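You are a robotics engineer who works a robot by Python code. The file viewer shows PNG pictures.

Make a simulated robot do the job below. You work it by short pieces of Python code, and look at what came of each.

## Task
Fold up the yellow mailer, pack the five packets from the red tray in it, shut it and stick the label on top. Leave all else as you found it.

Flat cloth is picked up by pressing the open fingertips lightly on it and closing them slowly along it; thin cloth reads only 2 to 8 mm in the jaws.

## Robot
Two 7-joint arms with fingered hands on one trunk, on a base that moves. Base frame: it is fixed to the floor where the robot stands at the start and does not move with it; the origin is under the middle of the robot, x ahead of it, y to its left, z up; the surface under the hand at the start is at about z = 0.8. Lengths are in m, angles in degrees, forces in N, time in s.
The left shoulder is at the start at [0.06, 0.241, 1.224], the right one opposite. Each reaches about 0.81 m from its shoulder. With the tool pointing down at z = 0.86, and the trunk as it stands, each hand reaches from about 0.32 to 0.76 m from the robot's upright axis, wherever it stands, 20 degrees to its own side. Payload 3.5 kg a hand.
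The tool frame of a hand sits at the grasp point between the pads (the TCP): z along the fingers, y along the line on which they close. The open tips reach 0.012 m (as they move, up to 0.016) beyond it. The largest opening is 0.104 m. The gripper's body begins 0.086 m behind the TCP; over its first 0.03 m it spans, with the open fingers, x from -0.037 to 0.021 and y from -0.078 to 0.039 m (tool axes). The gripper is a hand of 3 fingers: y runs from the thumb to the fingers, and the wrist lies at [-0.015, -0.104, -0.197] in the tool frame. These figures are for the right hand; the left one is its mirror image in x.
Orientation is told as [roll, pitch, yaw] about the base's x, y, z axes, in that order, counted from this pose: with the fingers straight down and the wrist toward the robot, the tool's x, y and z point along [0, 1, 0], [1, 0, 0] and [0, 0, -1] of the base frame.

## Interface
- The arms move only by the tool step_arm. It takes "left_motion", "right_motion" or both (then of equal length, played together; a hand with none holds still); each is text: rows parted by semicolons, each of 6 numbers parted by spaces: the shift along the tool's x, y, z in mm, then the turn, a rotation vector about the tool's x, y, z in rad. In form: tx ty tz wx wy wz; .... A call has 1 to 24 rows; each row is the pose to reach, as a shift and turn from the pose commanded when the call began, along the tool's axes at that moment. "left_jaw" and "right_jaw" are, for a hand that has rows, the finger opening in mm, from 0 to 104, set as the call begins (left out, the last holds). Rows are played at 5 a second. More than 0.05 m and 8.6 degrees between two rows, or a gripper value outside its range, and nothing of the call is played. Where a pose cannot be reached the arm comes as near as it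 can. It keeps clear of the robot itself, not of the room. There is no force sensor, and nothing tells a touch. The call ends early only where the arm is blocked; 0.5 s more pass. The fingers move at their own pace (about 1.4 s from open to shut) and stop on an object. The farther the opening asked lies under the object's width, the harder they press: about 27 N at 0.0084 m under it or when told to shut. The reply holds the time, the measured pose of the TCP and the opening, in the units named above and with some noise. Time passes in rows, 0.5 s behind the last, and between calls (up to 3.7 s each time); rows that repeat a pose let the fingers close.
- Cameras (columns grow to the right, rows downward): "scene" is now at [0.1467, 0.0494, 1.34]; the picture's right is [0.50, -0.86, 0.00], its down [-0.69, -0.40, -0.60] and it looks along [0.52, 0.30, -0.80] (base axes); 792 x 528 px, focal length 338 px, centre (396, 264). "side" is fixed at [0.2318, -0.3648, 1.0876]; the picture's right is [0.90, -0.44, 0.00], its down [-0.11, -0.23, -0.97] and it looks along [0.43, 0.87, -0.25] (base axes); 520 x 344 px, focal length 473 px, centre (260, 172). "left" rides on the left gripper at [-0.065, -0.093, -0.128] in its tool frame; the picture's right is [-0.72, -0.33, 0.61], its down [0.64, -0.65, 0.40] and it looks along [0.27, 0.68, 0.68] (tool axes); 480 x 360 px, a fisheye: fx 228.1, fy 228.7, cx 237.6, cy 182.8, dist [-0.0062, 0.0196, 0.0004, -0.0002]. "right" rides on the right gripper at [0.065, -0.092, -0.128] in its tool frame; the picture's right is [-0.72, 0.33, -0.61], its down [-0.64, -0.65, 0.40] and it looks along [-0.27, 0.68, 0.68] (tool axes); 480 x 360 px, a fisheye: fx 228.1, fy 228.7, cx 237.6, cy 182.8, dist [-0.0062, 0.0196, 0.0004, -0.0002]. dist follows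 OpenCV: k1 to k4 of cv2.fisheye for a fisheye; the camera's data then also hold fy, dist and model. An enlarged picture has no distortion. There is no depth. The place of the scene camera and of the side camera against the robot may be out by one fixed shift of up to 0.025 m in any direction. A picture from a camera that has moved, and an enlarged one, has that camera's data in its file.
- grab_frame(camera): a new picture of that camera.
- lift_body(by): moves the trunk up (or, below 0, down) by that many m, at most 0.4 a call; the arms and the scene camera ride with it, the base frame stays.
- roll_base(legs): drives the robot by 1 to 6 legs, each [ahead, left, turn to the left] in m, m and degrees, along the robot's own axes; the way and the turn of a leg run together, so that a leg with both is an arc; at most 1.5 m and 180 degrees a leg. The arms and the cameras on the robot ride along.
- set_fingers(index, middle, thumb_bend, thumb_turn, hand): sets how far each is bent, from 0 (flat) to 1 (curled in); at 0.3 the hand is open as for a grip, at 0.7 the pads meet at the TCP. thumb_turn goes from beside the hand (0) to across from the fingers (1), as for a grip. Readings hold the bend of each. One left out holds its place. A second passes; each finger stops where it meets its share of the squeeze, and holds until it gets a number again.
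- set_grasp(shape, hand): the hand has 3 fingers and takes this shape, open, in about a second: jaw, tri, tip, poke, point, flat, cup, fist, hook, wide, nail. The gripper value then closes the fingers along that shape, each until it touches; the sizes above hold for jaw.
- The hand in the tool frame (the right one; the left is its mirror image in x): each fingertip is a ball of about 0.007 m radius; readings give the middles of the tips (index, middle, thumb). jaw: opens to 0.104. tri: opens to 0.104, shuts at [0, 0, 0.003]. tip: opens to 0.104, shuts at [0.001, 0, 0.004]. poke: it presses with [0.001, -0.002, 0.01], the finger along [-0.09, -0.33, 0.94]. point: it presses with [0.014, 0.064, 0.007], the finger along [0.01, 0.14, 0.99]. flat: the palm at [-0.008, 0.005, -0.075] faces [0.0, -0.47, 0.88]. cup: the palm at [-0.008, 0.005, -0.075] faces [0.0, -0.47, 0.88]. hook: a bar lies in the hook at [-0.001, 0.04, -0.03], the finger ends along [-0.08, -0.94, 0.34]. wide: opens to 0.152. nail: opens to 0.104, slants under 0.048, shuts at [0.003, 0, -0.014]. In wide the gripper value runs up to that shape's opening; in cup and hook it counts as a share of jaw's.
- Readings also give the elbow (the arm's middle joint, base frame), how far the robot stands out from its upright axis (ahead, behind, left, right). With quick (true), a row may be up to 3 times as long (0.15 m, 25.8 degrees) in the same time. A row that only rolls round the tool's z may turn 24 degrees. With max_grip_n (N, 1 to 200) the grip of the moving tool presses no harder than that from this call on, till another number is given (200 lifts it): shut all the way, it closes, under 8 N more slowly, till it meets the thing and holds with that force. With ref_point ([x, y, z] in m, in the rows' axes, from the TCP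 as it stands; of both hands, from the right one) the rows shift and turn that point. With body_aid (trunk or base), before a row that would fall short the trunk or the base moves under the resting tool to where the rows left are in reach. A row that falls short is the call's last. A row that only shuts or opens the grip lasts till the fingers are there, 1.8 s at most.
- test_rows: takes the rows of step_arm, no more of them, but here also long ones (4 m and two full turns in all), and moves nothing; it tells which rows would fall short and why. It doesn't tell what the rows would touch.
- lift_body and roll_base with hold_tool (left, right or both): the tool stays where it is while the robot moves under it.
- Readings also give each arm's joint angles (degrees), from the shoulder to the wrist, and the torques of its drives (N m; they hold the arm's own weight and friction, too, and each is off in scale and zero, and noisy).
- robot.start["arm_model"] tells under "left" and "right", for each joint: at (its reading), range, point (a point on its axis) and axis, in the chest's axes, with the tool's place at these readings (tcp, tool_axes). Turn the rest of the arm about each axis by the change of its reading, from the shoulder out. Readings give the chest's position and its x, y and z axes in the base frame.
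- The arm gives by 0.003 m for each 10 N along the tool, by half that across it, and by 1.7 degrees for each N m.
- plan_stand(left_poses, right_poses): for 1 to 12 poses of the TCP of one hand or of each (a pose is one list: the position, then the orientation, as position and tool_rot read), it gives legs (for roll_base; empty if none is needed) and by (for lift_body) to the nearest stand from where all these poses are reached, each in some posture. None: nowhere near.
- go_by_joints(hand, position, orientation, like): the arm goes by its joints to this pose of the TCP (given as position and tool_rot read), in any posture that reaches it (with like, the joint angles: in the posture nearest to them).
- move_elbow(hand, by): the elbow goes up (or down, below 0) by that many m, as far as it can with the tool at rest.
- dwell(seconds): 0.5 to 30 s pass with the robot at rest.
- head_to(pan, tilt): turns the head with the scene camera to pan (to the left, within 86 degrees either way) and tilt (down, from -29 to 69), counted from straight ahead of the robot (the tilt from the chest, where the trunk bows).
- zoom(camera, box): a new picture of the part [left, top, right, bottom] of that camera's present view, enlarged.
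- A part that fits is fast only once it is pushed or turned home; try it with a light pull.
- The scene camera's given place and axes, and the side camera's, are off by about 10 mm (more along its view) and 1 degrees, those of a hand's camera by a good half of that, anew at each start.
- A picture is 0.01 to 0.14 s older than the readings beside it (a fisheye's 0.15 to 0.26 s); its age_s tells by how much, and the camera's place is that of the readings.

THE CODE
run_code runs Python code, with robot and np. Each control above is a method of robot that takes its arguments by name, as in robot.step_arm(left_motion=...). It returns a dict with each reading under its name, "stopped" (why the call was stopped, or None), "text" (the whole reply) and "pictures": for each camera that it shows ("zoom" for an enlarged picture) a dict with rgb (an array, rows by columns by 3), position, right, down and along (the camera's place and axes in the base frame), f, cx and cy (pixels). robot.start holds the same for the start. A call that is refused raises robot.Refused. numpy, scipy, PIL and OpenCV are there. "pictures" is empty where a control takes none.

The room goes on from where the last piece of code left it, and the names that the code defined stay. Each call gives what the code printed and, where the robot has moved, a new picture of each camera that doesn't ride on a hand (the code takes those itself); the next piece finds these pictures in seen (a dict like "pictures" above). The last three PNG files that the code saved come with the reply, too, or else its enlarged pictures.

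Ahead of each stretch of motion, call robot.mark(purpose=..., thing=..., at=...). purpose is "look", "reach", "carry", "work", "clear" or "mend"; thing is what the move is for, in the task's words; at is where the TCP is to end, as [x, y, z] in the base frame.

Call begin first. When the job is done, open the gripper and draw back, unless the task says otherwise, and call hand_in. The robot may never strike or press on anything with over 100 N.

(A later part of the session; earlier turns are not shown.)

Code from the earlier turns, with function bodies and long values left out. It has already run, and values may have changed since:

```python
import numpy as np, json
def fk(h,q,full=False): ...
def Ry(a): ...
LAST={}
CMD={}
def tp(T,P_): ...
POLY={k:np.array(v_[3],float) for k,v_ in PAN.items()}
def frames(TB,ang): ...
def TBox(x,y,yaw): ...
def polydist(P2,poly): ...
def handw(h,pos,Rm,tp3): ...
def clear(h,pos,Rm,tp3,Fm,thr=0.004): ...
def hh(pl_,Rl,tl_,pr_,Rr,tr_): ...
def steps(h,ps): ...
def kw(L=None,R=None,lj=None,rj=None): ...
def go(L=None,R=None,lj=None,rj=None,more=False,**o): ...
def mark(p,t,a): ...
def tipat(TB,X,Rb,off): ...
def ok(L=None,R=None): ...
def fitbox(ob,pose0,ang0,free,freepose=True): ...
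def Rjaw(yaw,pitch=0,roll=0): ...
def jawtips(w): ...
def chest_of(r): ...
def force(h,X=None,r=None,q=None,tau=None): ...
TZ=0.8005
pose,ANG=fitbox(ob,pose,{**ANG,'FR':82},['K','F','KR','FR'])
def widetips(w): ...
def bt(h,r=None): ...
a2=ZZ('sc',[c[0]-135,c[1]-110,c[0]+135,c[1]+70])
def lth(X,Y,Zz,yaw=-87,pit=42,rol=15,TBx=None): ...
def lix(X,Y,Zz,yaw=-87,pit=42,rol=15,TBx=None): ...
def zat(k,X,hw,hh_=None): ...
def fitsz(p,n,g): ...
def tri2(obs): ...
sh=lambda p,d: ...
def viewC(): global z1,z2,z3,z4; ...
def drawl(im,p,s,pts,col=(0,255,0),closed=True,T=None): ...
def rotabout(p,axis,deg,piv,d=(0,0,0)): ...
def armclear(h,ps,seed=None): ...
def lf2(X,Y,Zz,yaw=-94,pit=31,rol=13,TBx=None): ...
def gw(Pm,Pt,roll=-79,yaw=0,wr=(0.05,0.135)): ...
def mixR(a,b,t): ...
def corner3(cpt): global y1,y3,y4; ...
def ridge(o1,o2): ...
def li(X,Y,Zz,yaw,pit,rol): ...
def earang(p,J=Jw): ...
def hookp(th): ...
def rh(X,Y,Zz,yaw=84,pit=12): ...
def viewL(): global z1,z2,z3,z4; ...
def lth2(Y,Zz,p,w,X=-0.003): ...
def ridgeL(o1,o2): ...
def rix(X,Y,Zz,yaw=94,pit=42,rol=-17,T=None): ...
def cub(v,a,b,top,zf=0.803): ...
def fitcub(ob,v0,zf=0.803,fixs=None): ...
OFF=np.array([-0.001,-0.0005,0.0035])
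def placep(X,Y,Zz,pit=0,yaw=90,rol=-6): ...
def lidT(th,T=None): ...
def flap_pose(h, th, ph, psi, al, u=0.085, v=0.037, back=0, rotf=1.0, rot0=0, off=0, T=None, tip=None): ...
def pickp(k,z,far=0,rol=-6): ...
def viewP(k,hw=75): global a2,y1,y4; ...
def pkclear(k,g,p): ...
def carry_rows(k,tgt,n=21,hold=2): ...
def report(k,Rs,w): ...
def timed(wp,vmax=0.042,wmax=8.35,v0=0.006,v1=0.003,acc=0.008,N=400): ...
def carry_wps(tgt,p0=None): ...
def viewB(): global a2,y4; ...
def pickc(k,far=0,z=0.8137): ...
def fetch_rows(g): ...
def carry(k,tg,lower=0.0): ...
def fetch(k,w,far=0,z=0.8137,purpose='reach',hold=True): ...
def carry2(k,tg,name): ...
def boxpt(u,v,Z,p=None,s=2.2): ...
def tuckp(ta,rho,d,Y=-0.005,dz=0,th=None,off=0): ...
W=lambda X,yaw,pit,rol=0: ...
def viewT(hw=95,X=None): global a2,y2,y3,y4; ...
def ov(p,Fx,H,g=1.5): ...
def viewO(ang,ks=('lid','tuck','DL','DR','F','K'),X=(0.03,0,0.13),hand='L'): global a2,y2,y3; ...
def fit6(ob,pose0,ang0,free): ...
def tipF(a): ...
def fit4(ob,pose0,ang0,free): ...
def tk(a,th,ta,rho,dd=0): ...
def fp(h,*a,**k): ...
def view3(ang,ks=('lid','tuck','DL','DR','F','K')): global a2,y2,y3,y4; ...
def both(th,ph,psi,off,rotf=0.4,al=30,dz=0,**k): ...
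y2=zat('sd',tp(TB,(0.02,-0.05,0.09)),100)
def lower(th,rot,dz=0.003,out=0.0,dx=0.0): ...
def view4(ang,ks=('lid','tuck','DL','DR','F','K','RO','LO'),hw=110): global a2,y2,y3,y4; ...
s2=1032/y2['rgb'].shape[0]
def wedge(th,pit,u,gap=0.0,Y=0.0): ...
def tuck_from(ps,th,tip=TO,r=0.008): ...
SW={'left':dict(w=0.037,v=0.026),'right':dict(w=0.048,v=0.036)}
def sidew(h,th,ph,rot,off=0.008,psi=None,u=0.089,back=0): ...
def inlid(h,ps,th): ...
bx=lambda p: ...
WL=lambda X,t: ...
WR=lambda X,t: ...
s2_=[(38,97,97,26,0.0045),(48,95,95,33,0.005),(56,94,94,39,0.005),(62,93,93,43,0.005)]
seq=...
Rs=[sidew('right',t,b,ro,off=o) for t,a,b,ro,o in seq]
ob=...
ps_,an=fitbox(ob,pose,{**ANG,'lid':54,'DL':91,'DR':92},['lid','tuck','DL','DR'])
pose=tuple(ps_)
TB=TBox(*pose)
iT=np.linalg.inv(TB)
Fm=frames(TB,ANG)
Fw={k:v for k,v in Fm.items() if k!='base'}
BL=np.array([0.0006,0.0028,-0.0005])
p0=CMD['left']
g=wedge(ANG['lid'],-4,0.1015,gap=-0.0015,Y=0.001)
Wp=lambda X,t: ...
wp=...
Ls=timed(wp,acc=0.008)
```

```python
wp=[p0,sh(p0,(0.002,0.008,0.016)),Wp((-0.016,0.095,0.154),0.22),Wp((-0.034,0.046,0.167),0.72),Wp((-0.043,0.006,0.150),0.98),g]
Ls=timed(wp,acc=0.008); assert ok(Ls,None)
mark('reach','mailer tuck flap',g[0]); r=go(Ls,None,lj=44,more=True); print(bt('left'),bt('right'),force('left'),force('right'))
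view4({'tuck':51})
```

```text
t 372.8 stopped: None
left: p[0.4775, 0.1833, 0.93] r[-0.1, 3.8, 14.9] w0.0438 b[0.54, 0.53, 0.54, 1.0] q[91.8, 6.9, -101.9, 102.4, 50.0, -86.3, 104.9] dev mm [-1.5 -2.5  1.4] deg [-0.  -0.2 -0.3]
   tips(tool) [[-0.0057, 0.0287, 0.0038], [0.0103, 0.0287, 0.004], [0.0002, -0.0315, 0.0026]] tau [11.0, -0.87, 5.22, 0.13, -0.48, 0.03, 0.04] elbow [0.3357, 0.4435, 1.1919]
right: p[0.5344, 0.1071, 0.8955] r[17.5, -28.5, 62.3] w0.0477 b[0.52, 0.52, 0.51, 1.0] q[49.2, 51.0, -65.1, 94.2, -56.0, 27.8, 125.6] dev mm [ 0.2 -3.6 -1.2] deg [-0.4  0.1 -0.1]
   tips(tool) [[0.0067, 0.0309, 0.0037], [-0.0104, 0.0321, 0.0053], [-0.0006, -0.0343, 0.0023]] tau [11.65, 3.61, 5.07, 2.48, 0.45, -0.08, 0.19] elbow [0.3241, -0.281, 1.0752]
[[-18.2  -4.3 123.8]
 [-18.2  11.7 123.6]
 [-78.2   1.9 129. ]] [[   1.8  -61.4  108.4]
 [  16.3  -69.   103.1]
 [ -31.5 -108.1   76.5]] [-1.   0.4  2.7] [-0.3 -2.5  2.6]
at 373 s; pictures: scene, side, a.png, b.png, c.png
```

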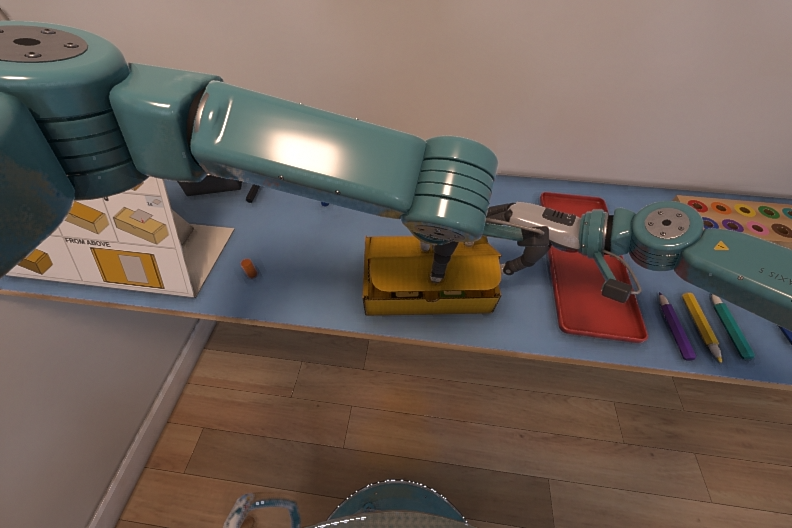

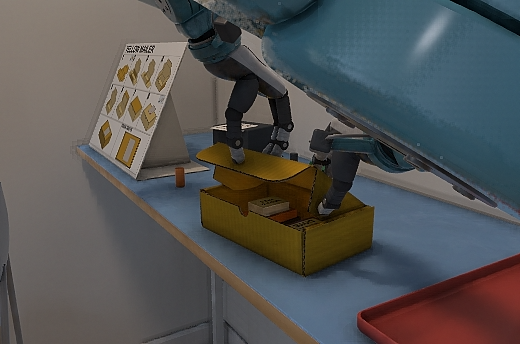

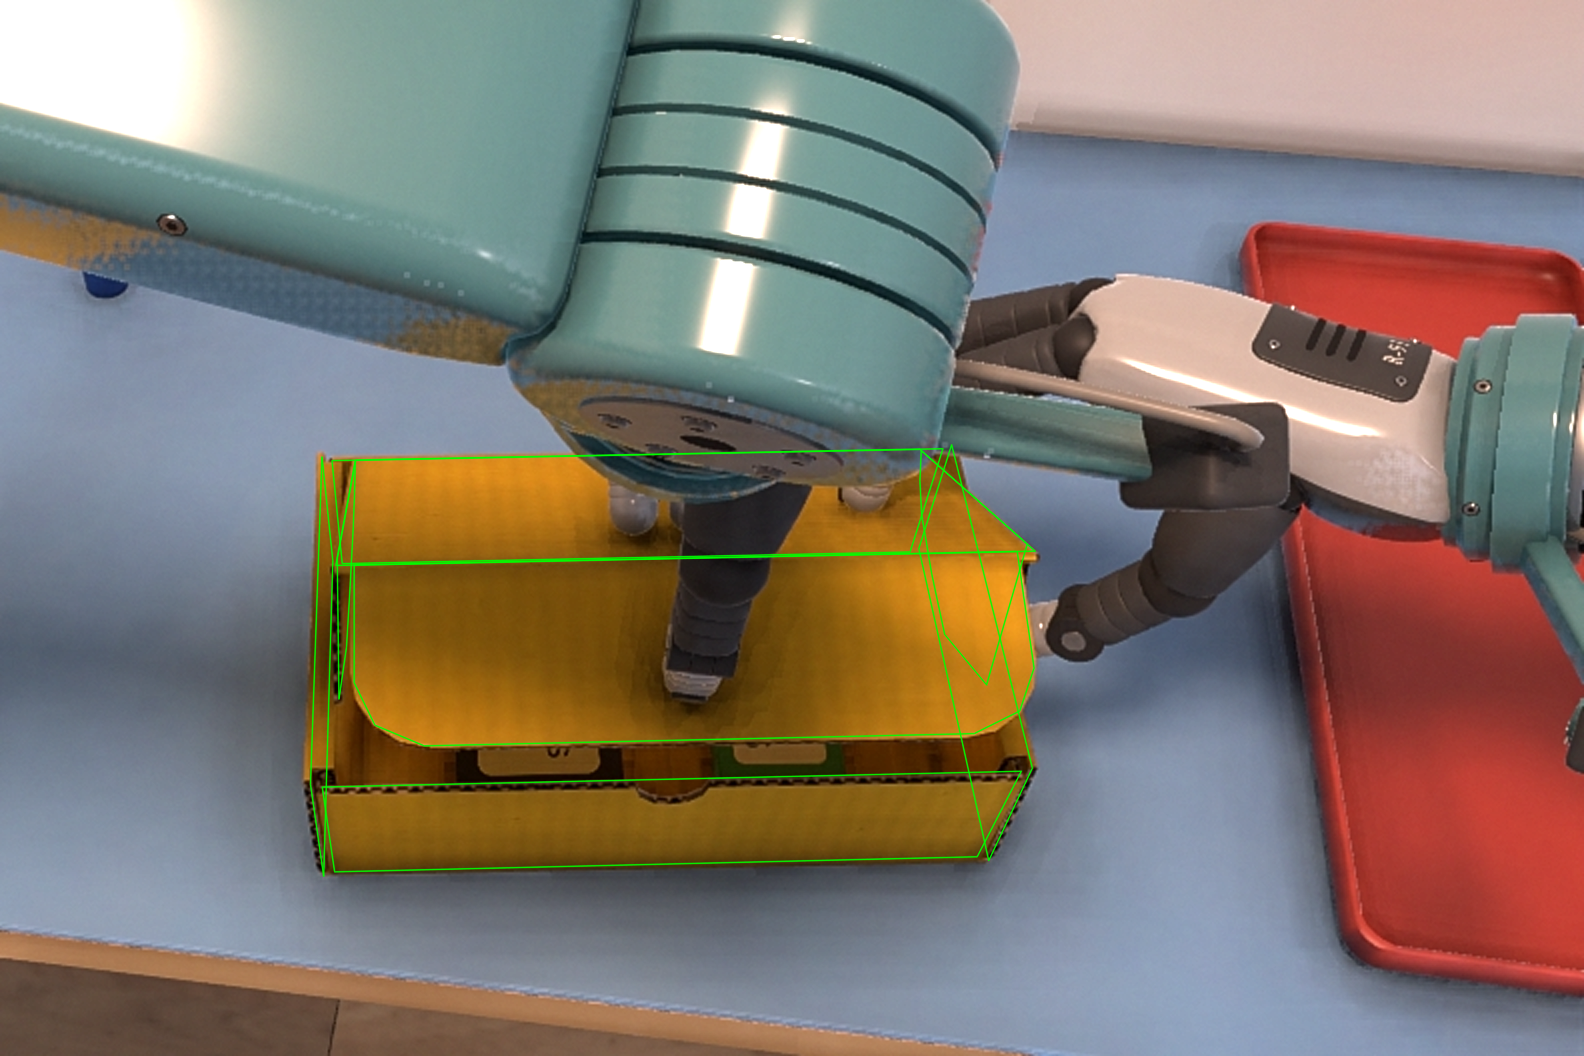

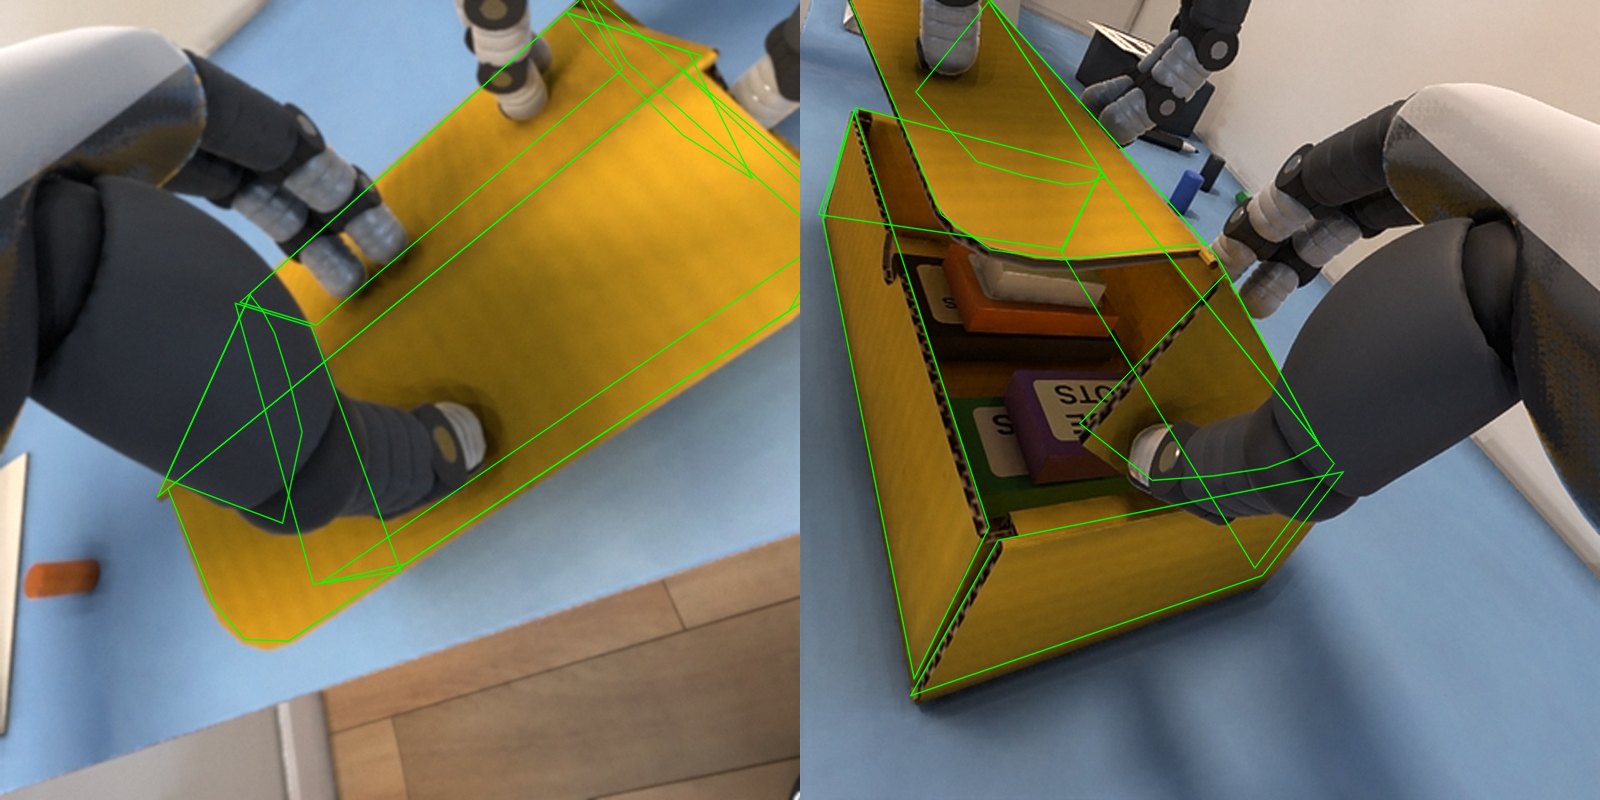

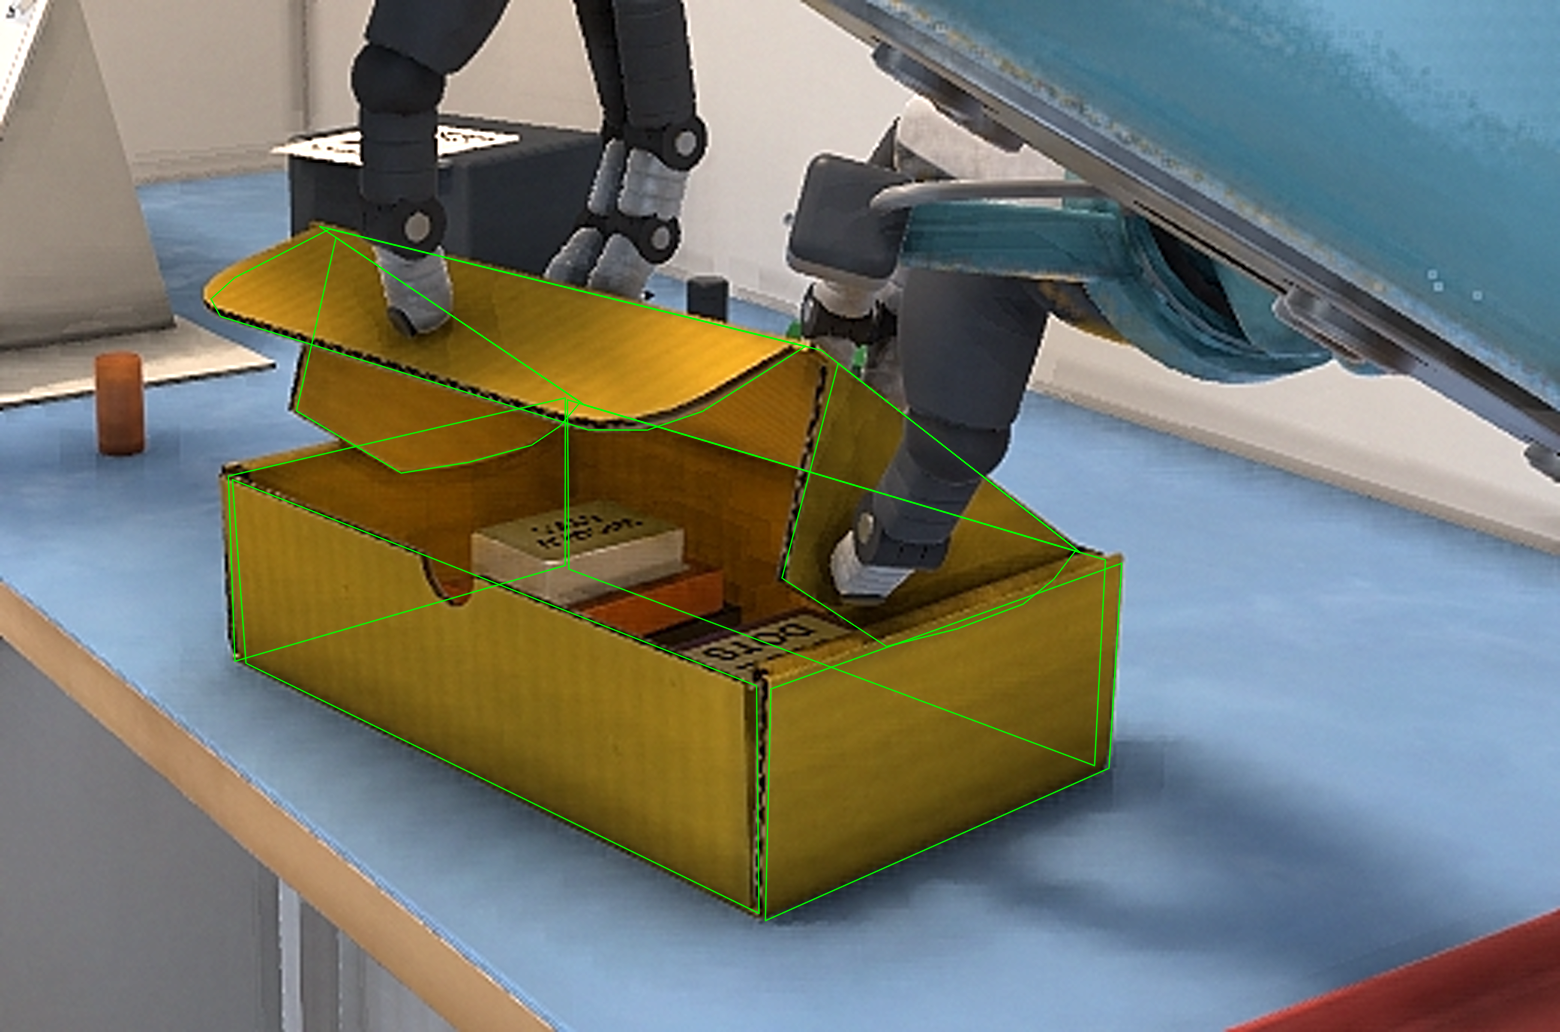

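```python
BR=np.array([0.0005,0.0025,0.0015])
def stopR(yaw,lean,pit,w,Yc=-0.005,Z=0.034,gap=0.0):
    J=jawtips(w); Rb=Ry(lean)@Rjaw(yaw,pit,0); X=np.array([0.09,Yc,Z]); p=tipat(TB,X,Rb,OFF)
    Pw,rad,nm=handw('right',*p,J); B=(Pw-TB[:3,3])@TB[:3,:3]; m=B[:,2]<0.064
    d=B[m,0]-rad[m]-0.0650; dd={n:round(1000*(d[nm[m]==n].min()-d.min()),1) for n in dict.fromkeys(nm[m])}
    p=sh(p,(-d.min()+gap,0,0)); return (p[0]+BR,p[1]),dd
pr=CMD['right']
for yaw,lean,pit,w in ((87,8,0,0.08),(87,10,10,0.08),(87,5,15,0.07),(87,10,20,0.05)):
    g,dd=stopR(yaw,lean,pit,w); WR=lambda X,t:(tp(TB,X)+BR,mixR(pr[1],g[1],t))
    wr=[pr,sh(pr,(0.008,-0.008,0.012)),WR((0.04,-0.085,0.118),0.35),WR((0.085,-0.04,0.09),0.8),sh(g,(0.012,0,0.012)),g]
    Rs=timed(wr,acc=0.008); print((yaw,lean,pit,w),dd,bx(g),len(Rs),robot.test_rows(**kw(None,Rs))['text'].split('\n')[0])
```

```text
(87, 8, 0, 0.08) {np.str_('index'): np.float64(1.0), np.str_('middle'): np.float64(17.7), np.str_('thumb'): np.float64(0.0)} [78. -2. 39.] 13 right hand would fall short: row 9, 10, 11, 12, 13 (row 9: the arm is stretched; short by 0.011 m and 2.0 degrees; the last pose is in reach with the trunk moved by -0.15 m; with body_aid the robot looks for a place from which the rows are in reach)
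(87, 10, 10, 0.08) {np.str_('index'): np.float64(3.6), np.str_('middle'): np.float64(20.2), np.str_('thumb'): np.float64(0.0)} [79. -3. 39.] 12 right hand would fall short: row 8, 9, 10, 11, 12 (row 8: the arm is stretched; short by 0.015 m and 2.0 degrees; the last pose is in reach with the trunk moved by -0.15 m; with body_aid the robot looks for a place from which the rows are in reach)
(87, 5, 15, 0.07) {np.str_('index'): np.float64(5.8), np.str_('middle'): np.float64(23.7), np.str_('thumb'): np.float64(0.0)} [83. -3. 39.] 12 right hand would fall short: row 9, 10, 11, 12 (row 9: the arm is stretched; short by 0.021 m and 3.0 degrees; the last pose is in reach with the trunk moved by -0.1 m; with body_aid the robot looks for a place from which the rows are in reach)
(87, 10, 20, 0.05) {np.str_('index'): np.float64(5.5), np.str_('middle'): np.float64(22.1), np.str_('thumb'): np.float64(0.0)} [82. -3. 39.] 11 right hand would fall short: row 7, 8, 9, 10, 11 (row 7: the arm is stretched; short by 0.013 m and 2.0 degrees; the last pose is in reach with the trunk moved by -0.15 m; with body_aid the robot looks for a place from which the rows are in reach)
at 373 s; pictures: scene, side
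```

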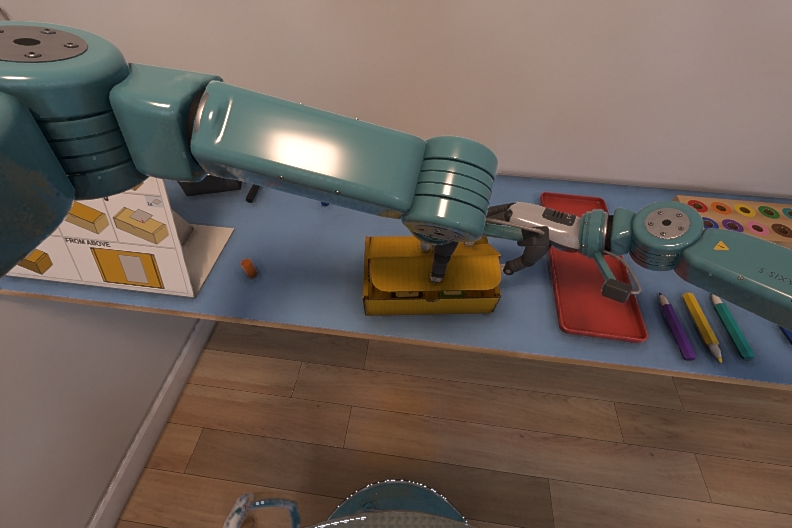

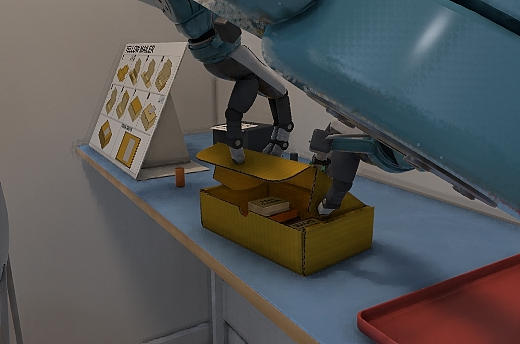

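```python
ch=chest_of(LAST); X_,T_,pts,axs=fk('right',np.array(LAST['right_joint angles']),True); SH=ch[0]+ch[1]@pts[1]; print(SH)
Lend=wedge(66,35,0.091); res=[]
Fw54={k:Fw[k] for k in ('lid','DR','RO','RS','tuck')}
for yaw in (55,62,70,78):
  for lean in (-22,-15,-8,0):
    for pit in (-10,0,12):
      for w in (0.104,0.085):
        for Yf in (-0.005,-0.02):
            J=jawtips(w); Rb=Ry(lean)@Rjaw(yaw,pit,0); p=tipat(TB,(0.0725,Yf,0.040),Rb,J[0])
            T_=[(iT@np.r_[p[0]+p[1]@t,1])[:3] for t in J]
            wr=p[0]+p[1]@np.array([-.015,-.104,-.197]); d=np.linalg.norm(wr-SH)
            if d>0.578: continue
            Pw,rad,nm=handw('right',*p,J); m=9
            for k,T in {**Fw54,'K':Fw['K']}.items():
                l=(Pw-T[:3,3])@T[:3,:3]; dd=np.hypot(polydist(l[:,:2],POLY[k]),l[:,2])-0.0015-rad
                sel=~((nm=='index')|(nm=='middle')) if k in('K','lid') else np.ones(len(nm),bool)
                m=min(m,dd[sel].min())
                if k=='K': mk=dd[~sel].min()
            tz=(Pw[:,2]-rad).min()-TZ
            res.append((round(m*1000),round(mk*1000),round(tz*1000),round(d,3),yaw,lean,pit,w,Yf,np.round(T_[2]*1000).tolist()))
res.sort(reverse=True)
for r_ in [x for x in res if x[1]>=-1 and x[2]>8][:14]: print(r_)
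```

```text
[ 0.13644815 -0.09398265  1.222938  ]
(1, -1, 32, np.float64(0.542), 78, 0, -10, 0.085, -0.02, [58.0, -118.0, 58.0])
(0, -1, 32, np.float64(0.541), 78, 0, 0, 0.085, -0.02, [58.0, -119.0, 40.0])
(-2, 0, 32, np.float64(0.527), 70, 0, -10, 0.085, -0.02, [44.0, -115.0, 58.0])
(-3, -1, 32, np.float64(0.521), 70, 0, 0, 0.085, -0.02, [44.0, -116.0, 40.0])
(-7, 0, 32, np.float64(0.512), 62, 0, -10, 0.085, -0.02, [32.0, -110.0, 58.0])
(-7, -1, 32, np.float64(0.541), 78, 0, 0, 0.085, -0.005, [58.0, -104.0, 40.0])
(-8, -1, 32, np.float64(0.544), 78, 0, -10, 0.085, -0.005, [58.0, -103.0, 58.0])
(-9, 0, 32, np.float64(0.528), 70, 0, -10, 0.085, -0.005, [44.0, -100.0, 58.0])
(-9, -1, 32, np.float64(0.502), 62, 0, 0, 0.085, -0.005, [31.0, -96.0, 40.0])
(-9, -1, 32, np.float64(0.502), 62, 0, 0, 0.085, -0.02, [31.0, -111.0, 40.0])
(-10, 0, 32, np.float64(0.513), 62, 0, -10, 0.085, -0.005, [32.0, -95.0, 58.0])
(-10, 0, 32, np.float64(0.501), 55, 0, -10, 0.085, -0.005, [21.0, -89.0, 58.0])
(-10, 0, 32, np.float64(0.5), 55, 0, -10, 0.085, -0.02, [21.0, -104.0, 58.0])
(-10, -1, 32, np.float64(0.521), 70, 0, 0, 0.085, -0.005, [44.0, -101.0, 40.0])
at 373 s; pictures: none, as the robot has not moved
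```

```python
for yaw,lean,pit,w,Yc in ((87,0,0,0.085,-0.035),(86,2,5,0.085,-0.035),(84,0,5,0.085,-0.035),(84,-4,5,0.085,-0.03),(85,3,8,0.08,-0.04)):
    g,dd=stopR(yaw,lean,pit,w,Yc=Yc,Z=0.04); WR=lambda X,t:(tp(TB,X)+BR,mixR(pr[1],g[1],t))
    wr=[pr,sh(pr,(0.008,-0.008,0.012)),WR((0.04,-0.09,0.116),0.35),WR((0.082,-0.06,0.092),0.8),sh(g,(0.008,0,0.014)),g]
    Rs=timed(wr,acc=0.008); wrs=g[0]+g[1]@np.array([-.015,-.104,-.197])
    print((yaw,lean,pit,w,Yc),{str(k):float(v) for k,v in dd.items()},bx(g),round(np.linalg.norm(wrs-SH),3),len(Rs),robot.test_rows(**kw(None,Rs))['text'].split('\n')[0][:200])
```

```text
(87, 0, 0, 0.085, -0.035) {'index': 0.0, 'middle': 20.2, 'thumb': 0.5} [ 80. -32.  45.] 0.569 12 every row is in reach
(86, 2, 5, 0.085, -0.035) {'index': 3.8, 'middle': 22.6, 'thumb': 0.0} [ 81. -32.  45.] 0.576 12 every row is in reach
(84, 0, 5, 0.085, -0.035) {'index': 7.1, 'middle': 26.7, 'thumb': 0.0} [ 84. -32.  45.] 0.568 12 every row is in reach
(84, -4, 5, 0.085, -0.03) {'index': 7.0, 'middle': 27.1, 'thumb': 0.0} [ 85. -27.  45.] 0.557 12 every row is in reach
(85, 3, 8, 0.08, -0.04) {'index': 5.6, 'middle': 24.2, 'thumb': 0.0} [ 82. -38.  45.] 0.578 12 every row is in reach
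at 373 s; pictures: scene, side
```

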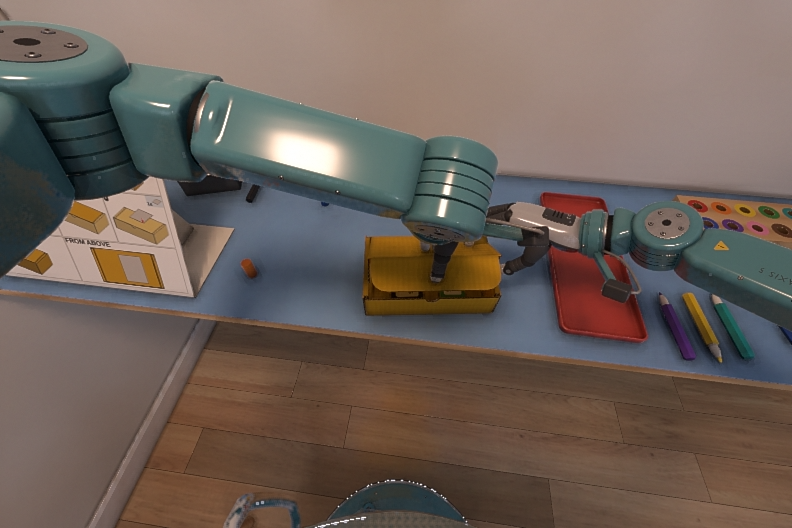

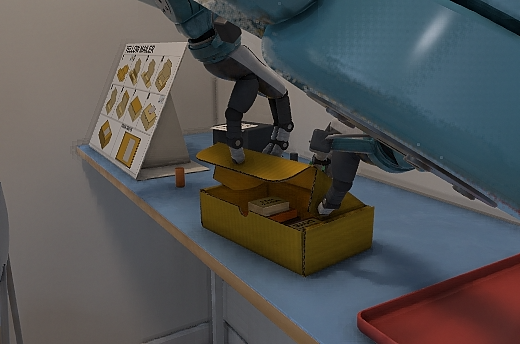

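```python
g,dd=stopR(87.3,0,0,0.085,Yc=-0.035,Z=0.04,gap=0.001); WR=lambda X,t:(tp(TB,X)+BR,mixR(pr[1],g[1],t))
wr=[pr,sh(pr,(0.010,-0.009,0.010)),WR((0.043,-0.09,0.114),0.35),WR((0.084,-0.058,0.092),0.8),sh(g,(0.008,0,0.014)),g]
Rs=timed(wr,acc=0.008); bad=False
for i,b in enumerate(Rs):
    w=min(0.085,0.048+0.015*(i+2)); c_=clear('right',b[0]-BR,b[1],jawtips(w),Fw,0.005); d=hh(*CMD['left'],widetips(0.044),*b,jawtips(w))[0]; print(i,bx(b),c_,d)
    if d<15 or (0<i<len(Rs)-3 and any(int(s.split(':')[1])<2 for s in c_)): bad=True
assert not bad and ok(None,Rs)
mark('reach','mailer back wall',g[0]); r=go(None,Rs,rj=85,more=True); print(bt('left'),bt('right'),force('left'),force('right'))
view4({'tuck':51})
```

```text
0 [ -7. -87. 101.] [] 43
1 [  2. -93. 107.] [] 47
2 [ 15. -94. 111.] [] 51
3 [ 31. -92. 114.] [] 54
4 [ 49. -86. 115.] [] 58
5 [ 68. -76. 110.] [] 63
6 [ 81. -64. 100.] [] 66
7 [ 86. -52.  90.] [] 61
8 [ 89. -37.  73.] [] 55
9 [ 89. -32.  59.] [] 54
10 [ 84. -32.  49.] [] 53
11 [ 81. -32.  45.] ['K/index:2', 'K/thumb:2', 'lid/index:2', 'lid/thumb:2'] 52
t 375.5 stopped: None
left: p[0.4774, 0.1834, 0.9304] r[-0.2, 3.8, 14.9] w0.0432 b[0.54, 0.53, 0.53, 1.0] q[91.9, 6.9, -101.9, 102.5, 50.0, -86.3, 104.9] dev mm [-1.6 -2.4  1.8] deg [-0.1 -0.2 -0.3]
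   tips(tool) [[-0.0057, 0.0287, 0.0038], [0.0103, 0.0287, 0.004], [0.0001, -0.0299, 0.0028]] tau [11.18, 0.05, 5.56, 0.78, -0.47, -0.01, -0.01] elbow [0.3358, 0.4434, 1.1919]
right: p[0.607, 0.1817, 0.8441] r[-0.1, -0.1, 102.5] w0.0841 b[0.37, 0.37, 0.38, 0.98] q[74.7, 9.3, -79.4, 35.8, -71.0, 64.0, 102.4] dev mm [-2.5 -2.5 -1.4] deg [ 0.1 -0.1  0. ]
   tips(tool) [[0.0061, 0.0506, 0.004], [-0.0107, 0.0483, 0.0038], [-0.0002, -0.0501, 0.0026]] tau [17.48, 0.56, 3.57, 1.97, 0.48, -0.15, 0.23] elbow [0.4158, -0.059, 1.1145]
[[-18.3  -4.2 124.2]
 [-18.2  11.8 124. ]
 [-76.7   1.9 129.1]] [[ 74.3  16.9  39.7]
 [ 90.9  13.8  39.9]
 [ 75.8 -84.   40.9]] [ 0.3 -0.2  0.9] [-0.3  0.1  1.2]
at 376 s; pictures: scene, side, a.png, b.png, c.png
```

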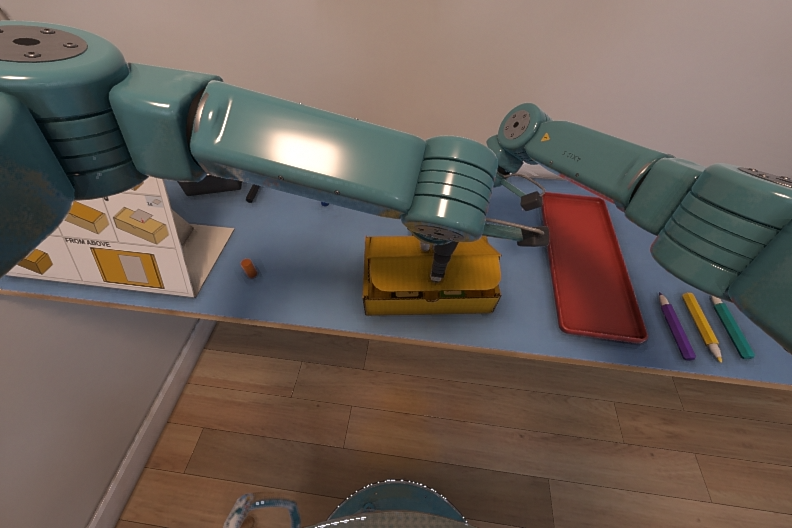

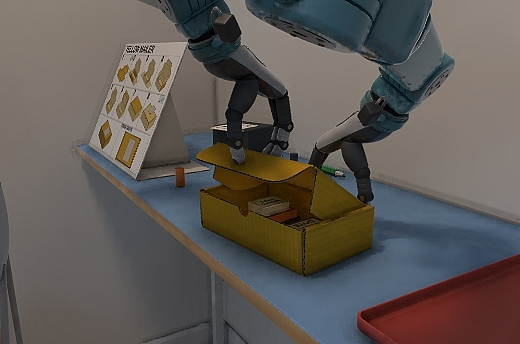

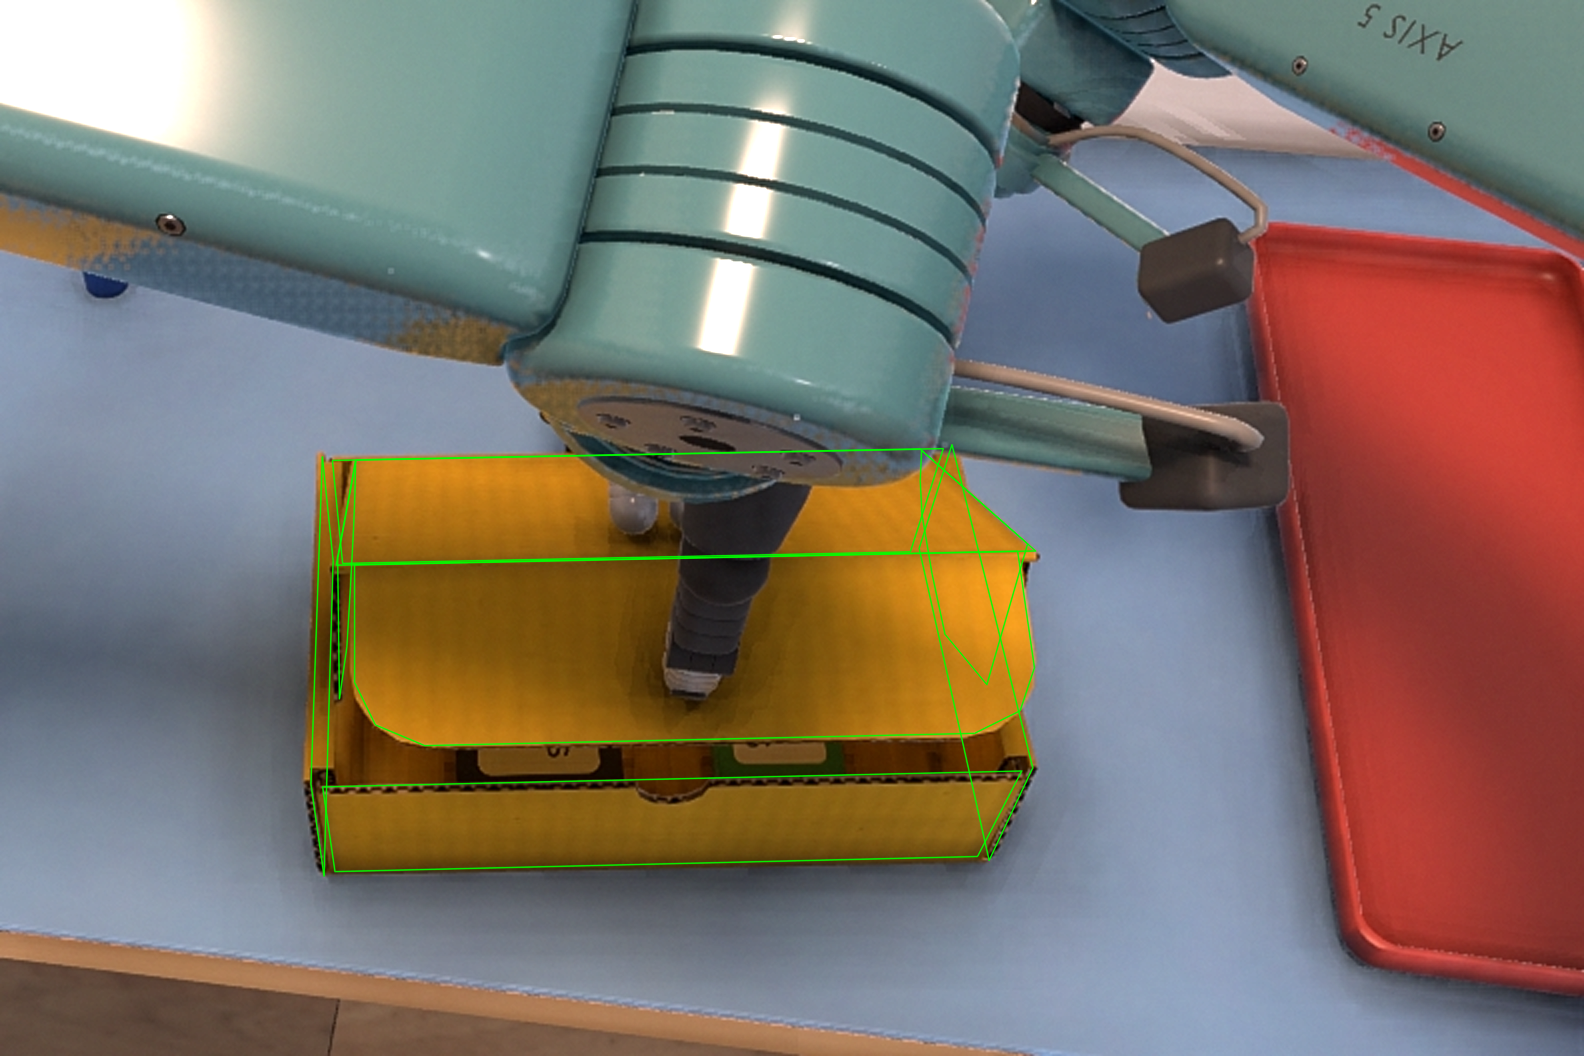

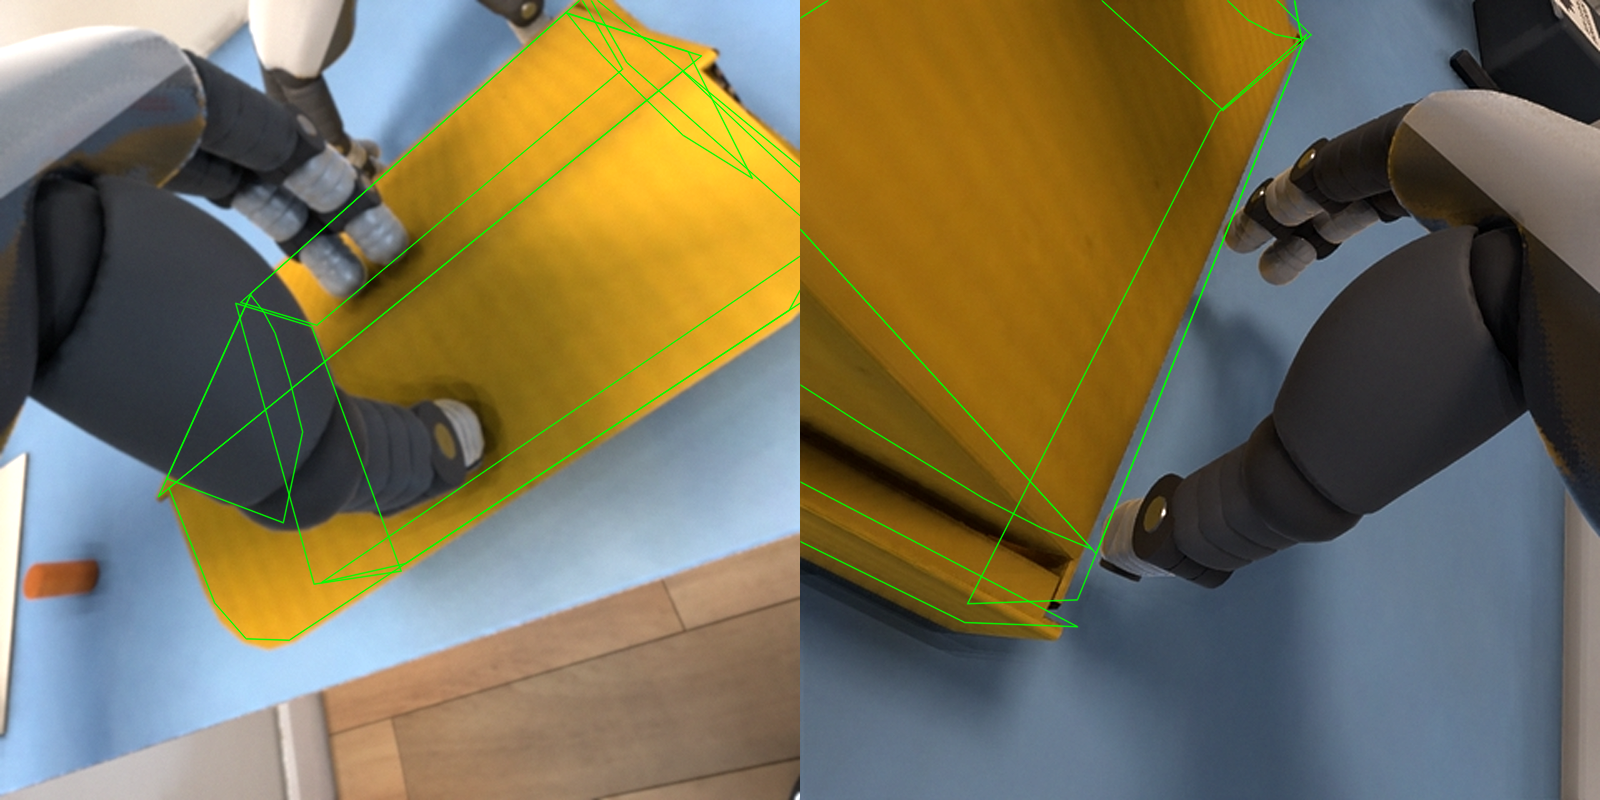

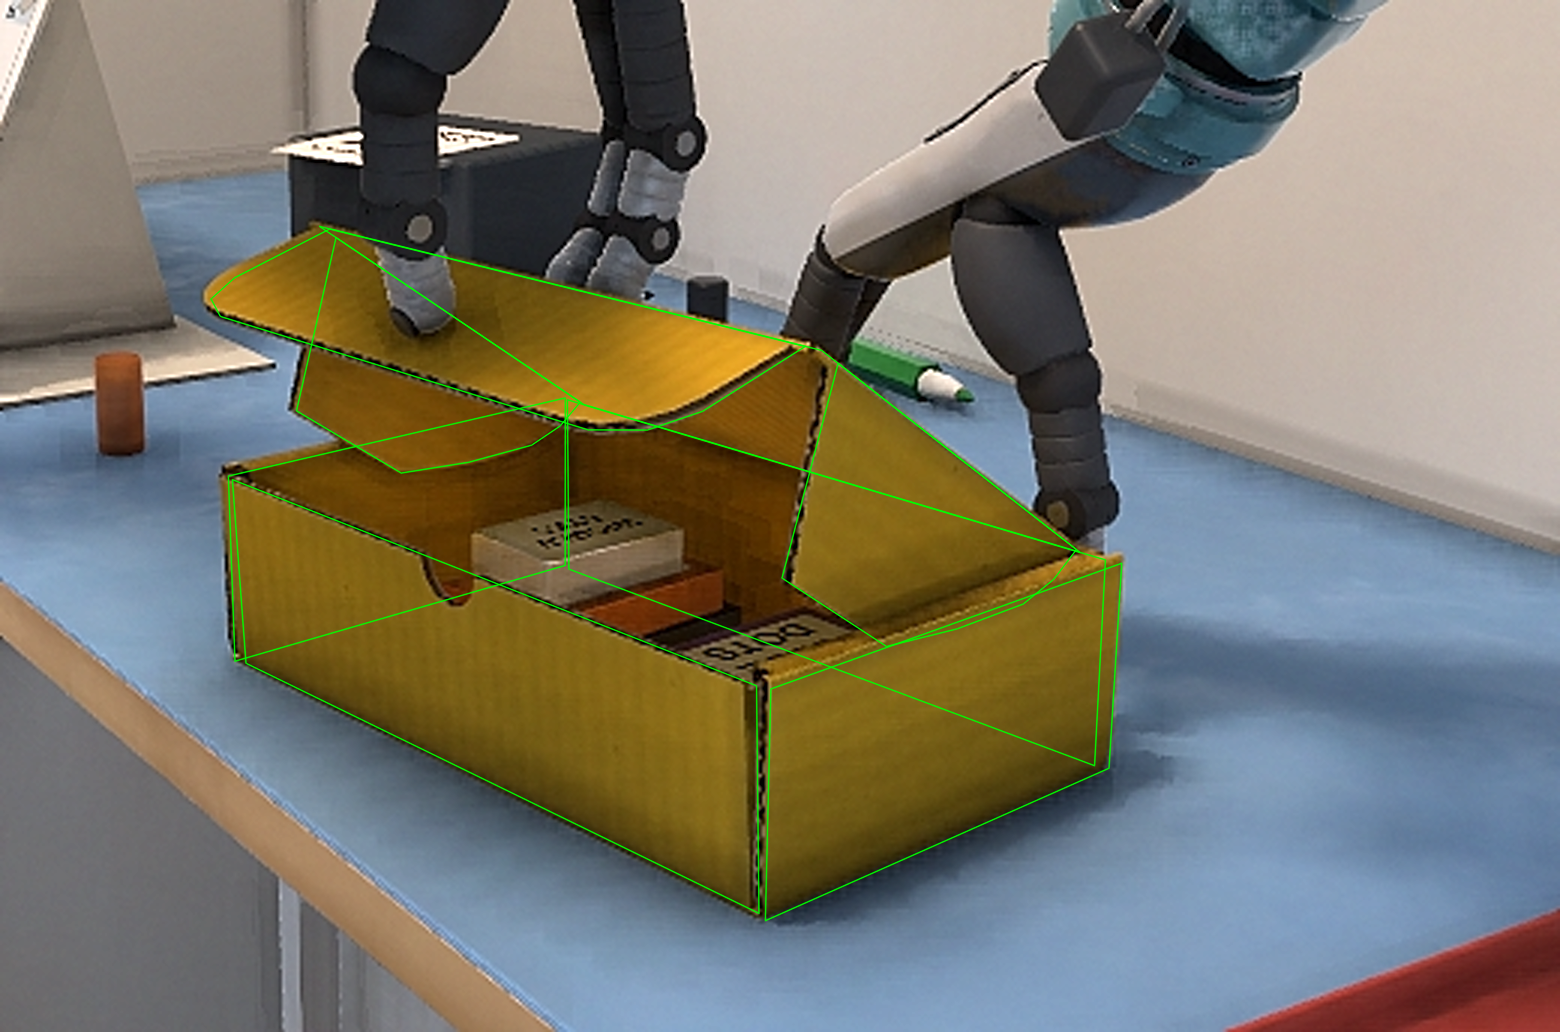

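```python
seq=[(55.5,1,0.1005),(57,8,0.099),(58.3,15,0.097),(59.3,22,0.0945),(60,28,0.092),(60.5,32,0.090),(60.5,33.5,0.0892)]
Ls=[wedge(*s,gap=-0.001,Y=0.0) for s in seq]
for s,p in zip(seq,Ls): print(s,tuck_from(p,s[0]),hh(*p,widetips(0.044),*CMD['right'],jawtips(0.085))[0])
Rs=[sh(CMD['right'],(-d,0,0)) for d in (0.001,0.002,0.003,0.004,0.0045,0.005,0.005)]
assert ok(Ls,Rs)
mark('work','mailer tuck flap',Ls[-1][0]); r=go(Ls,Rs,more=True); print(bt('left'),bt('right'),force('left'),force('right'))
view4({'lid':60.5,'tuck':102})
```

```text
(55.5, 1, 0.1005) (np.float64(57.7), np.float64(36.1), [-87.8, 106.9], [-76.5, 120.7]) 55
(57, 8, 0.099) (np.float64(67.9), np.float64(36.6), [-84.3, 95.0], [-76.4, 110.5]) 59
(58.3, 15, 0.097) (np.float64(78.7), np.float64(37.5), [-78.5, 84.4], [-74.7, 100.5]) 62
(59.3, 22, 0.0945) (np.float64(89.9), np.float64(39.4), [-70.6, 76.0], [-71.3, 90.9]) 64
(60, 28, 0.092) (np.float64(99.3), np.float64(42.0), [-63.1, 70.8], [-67.2, 83.0]) 64
(60.5, 32, 0.09) (np.float64(105.4), np.float64(44.1), [-57.9, 68.1], [-63.9, 77.7]) 64
(60.5, 33.5, 0.0892) (np.float64(107.8), np.float64(45.1), [-55.8, 67.7], [-62.3, 76.0]) 64
t 377.5 stopped: None
left: p[0.4816, 0.181, 0.8999] r[-0.1, -33.1, 14.7] w0.0451 b[0.54, 0.53, 0.52, 1.0] q[80.8, -2.6, -120.6, 104.3, 7.1, -107.1, 123.8] dev mm [-4.4 -5.6  4.7] deg [-0.2  0.4 -0.5]
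   tips(tool) [[-0.0057, 0.0287, 0.0038], [0.0103, 0.0287, 0.004], [0.0014, -0.0313, 0.0031]] tau [9.69, 0.65, 4.2, -1.37, -0.52, -0.33, 0.01] elbow [0.3302, 0.3935, 1.127]
right: p[0.6048, 0.1818, 0.8451] r[-0.2, 0.0, 101.9] w0.0831 b[0.38, 0.37, 0.38, 0.99] q[74.2, 10.7, -79.8, 38.8, -71.5, 62.9, 104.1] dev mm [ 0.1 -1.1 -0.4] deg [ 0.  -0.2 -0.6]
   tips(tool) [[0.0051, 0.0486, 0.0038], [-0.0107, 0.0483, 0.0038], [-0.0016, -0.05, 0.0024]] tau [16.15, -1.02, 2.82, 2.33, 0.69, 0.96, 0.24] elbow [0.4143, -0.0683, 1.1158]
[[-1.720e+01 -7.700e+00  1.119e+02]
 [-1.690e+01  8.300e+00  1.117e+02]
 [-6.770e+01 -1.000e-01  7.970e+01]] [[ 73.6  15.6  40.8]
 [ 89.3  14.4  40.8]
 [ 74.6 -83.2  42.2]] [-7.5 -1.4  5.7] [4.3 1.2 1.2]
at 377 s; pictures: scene, side, a.png, b.png, c.png
```

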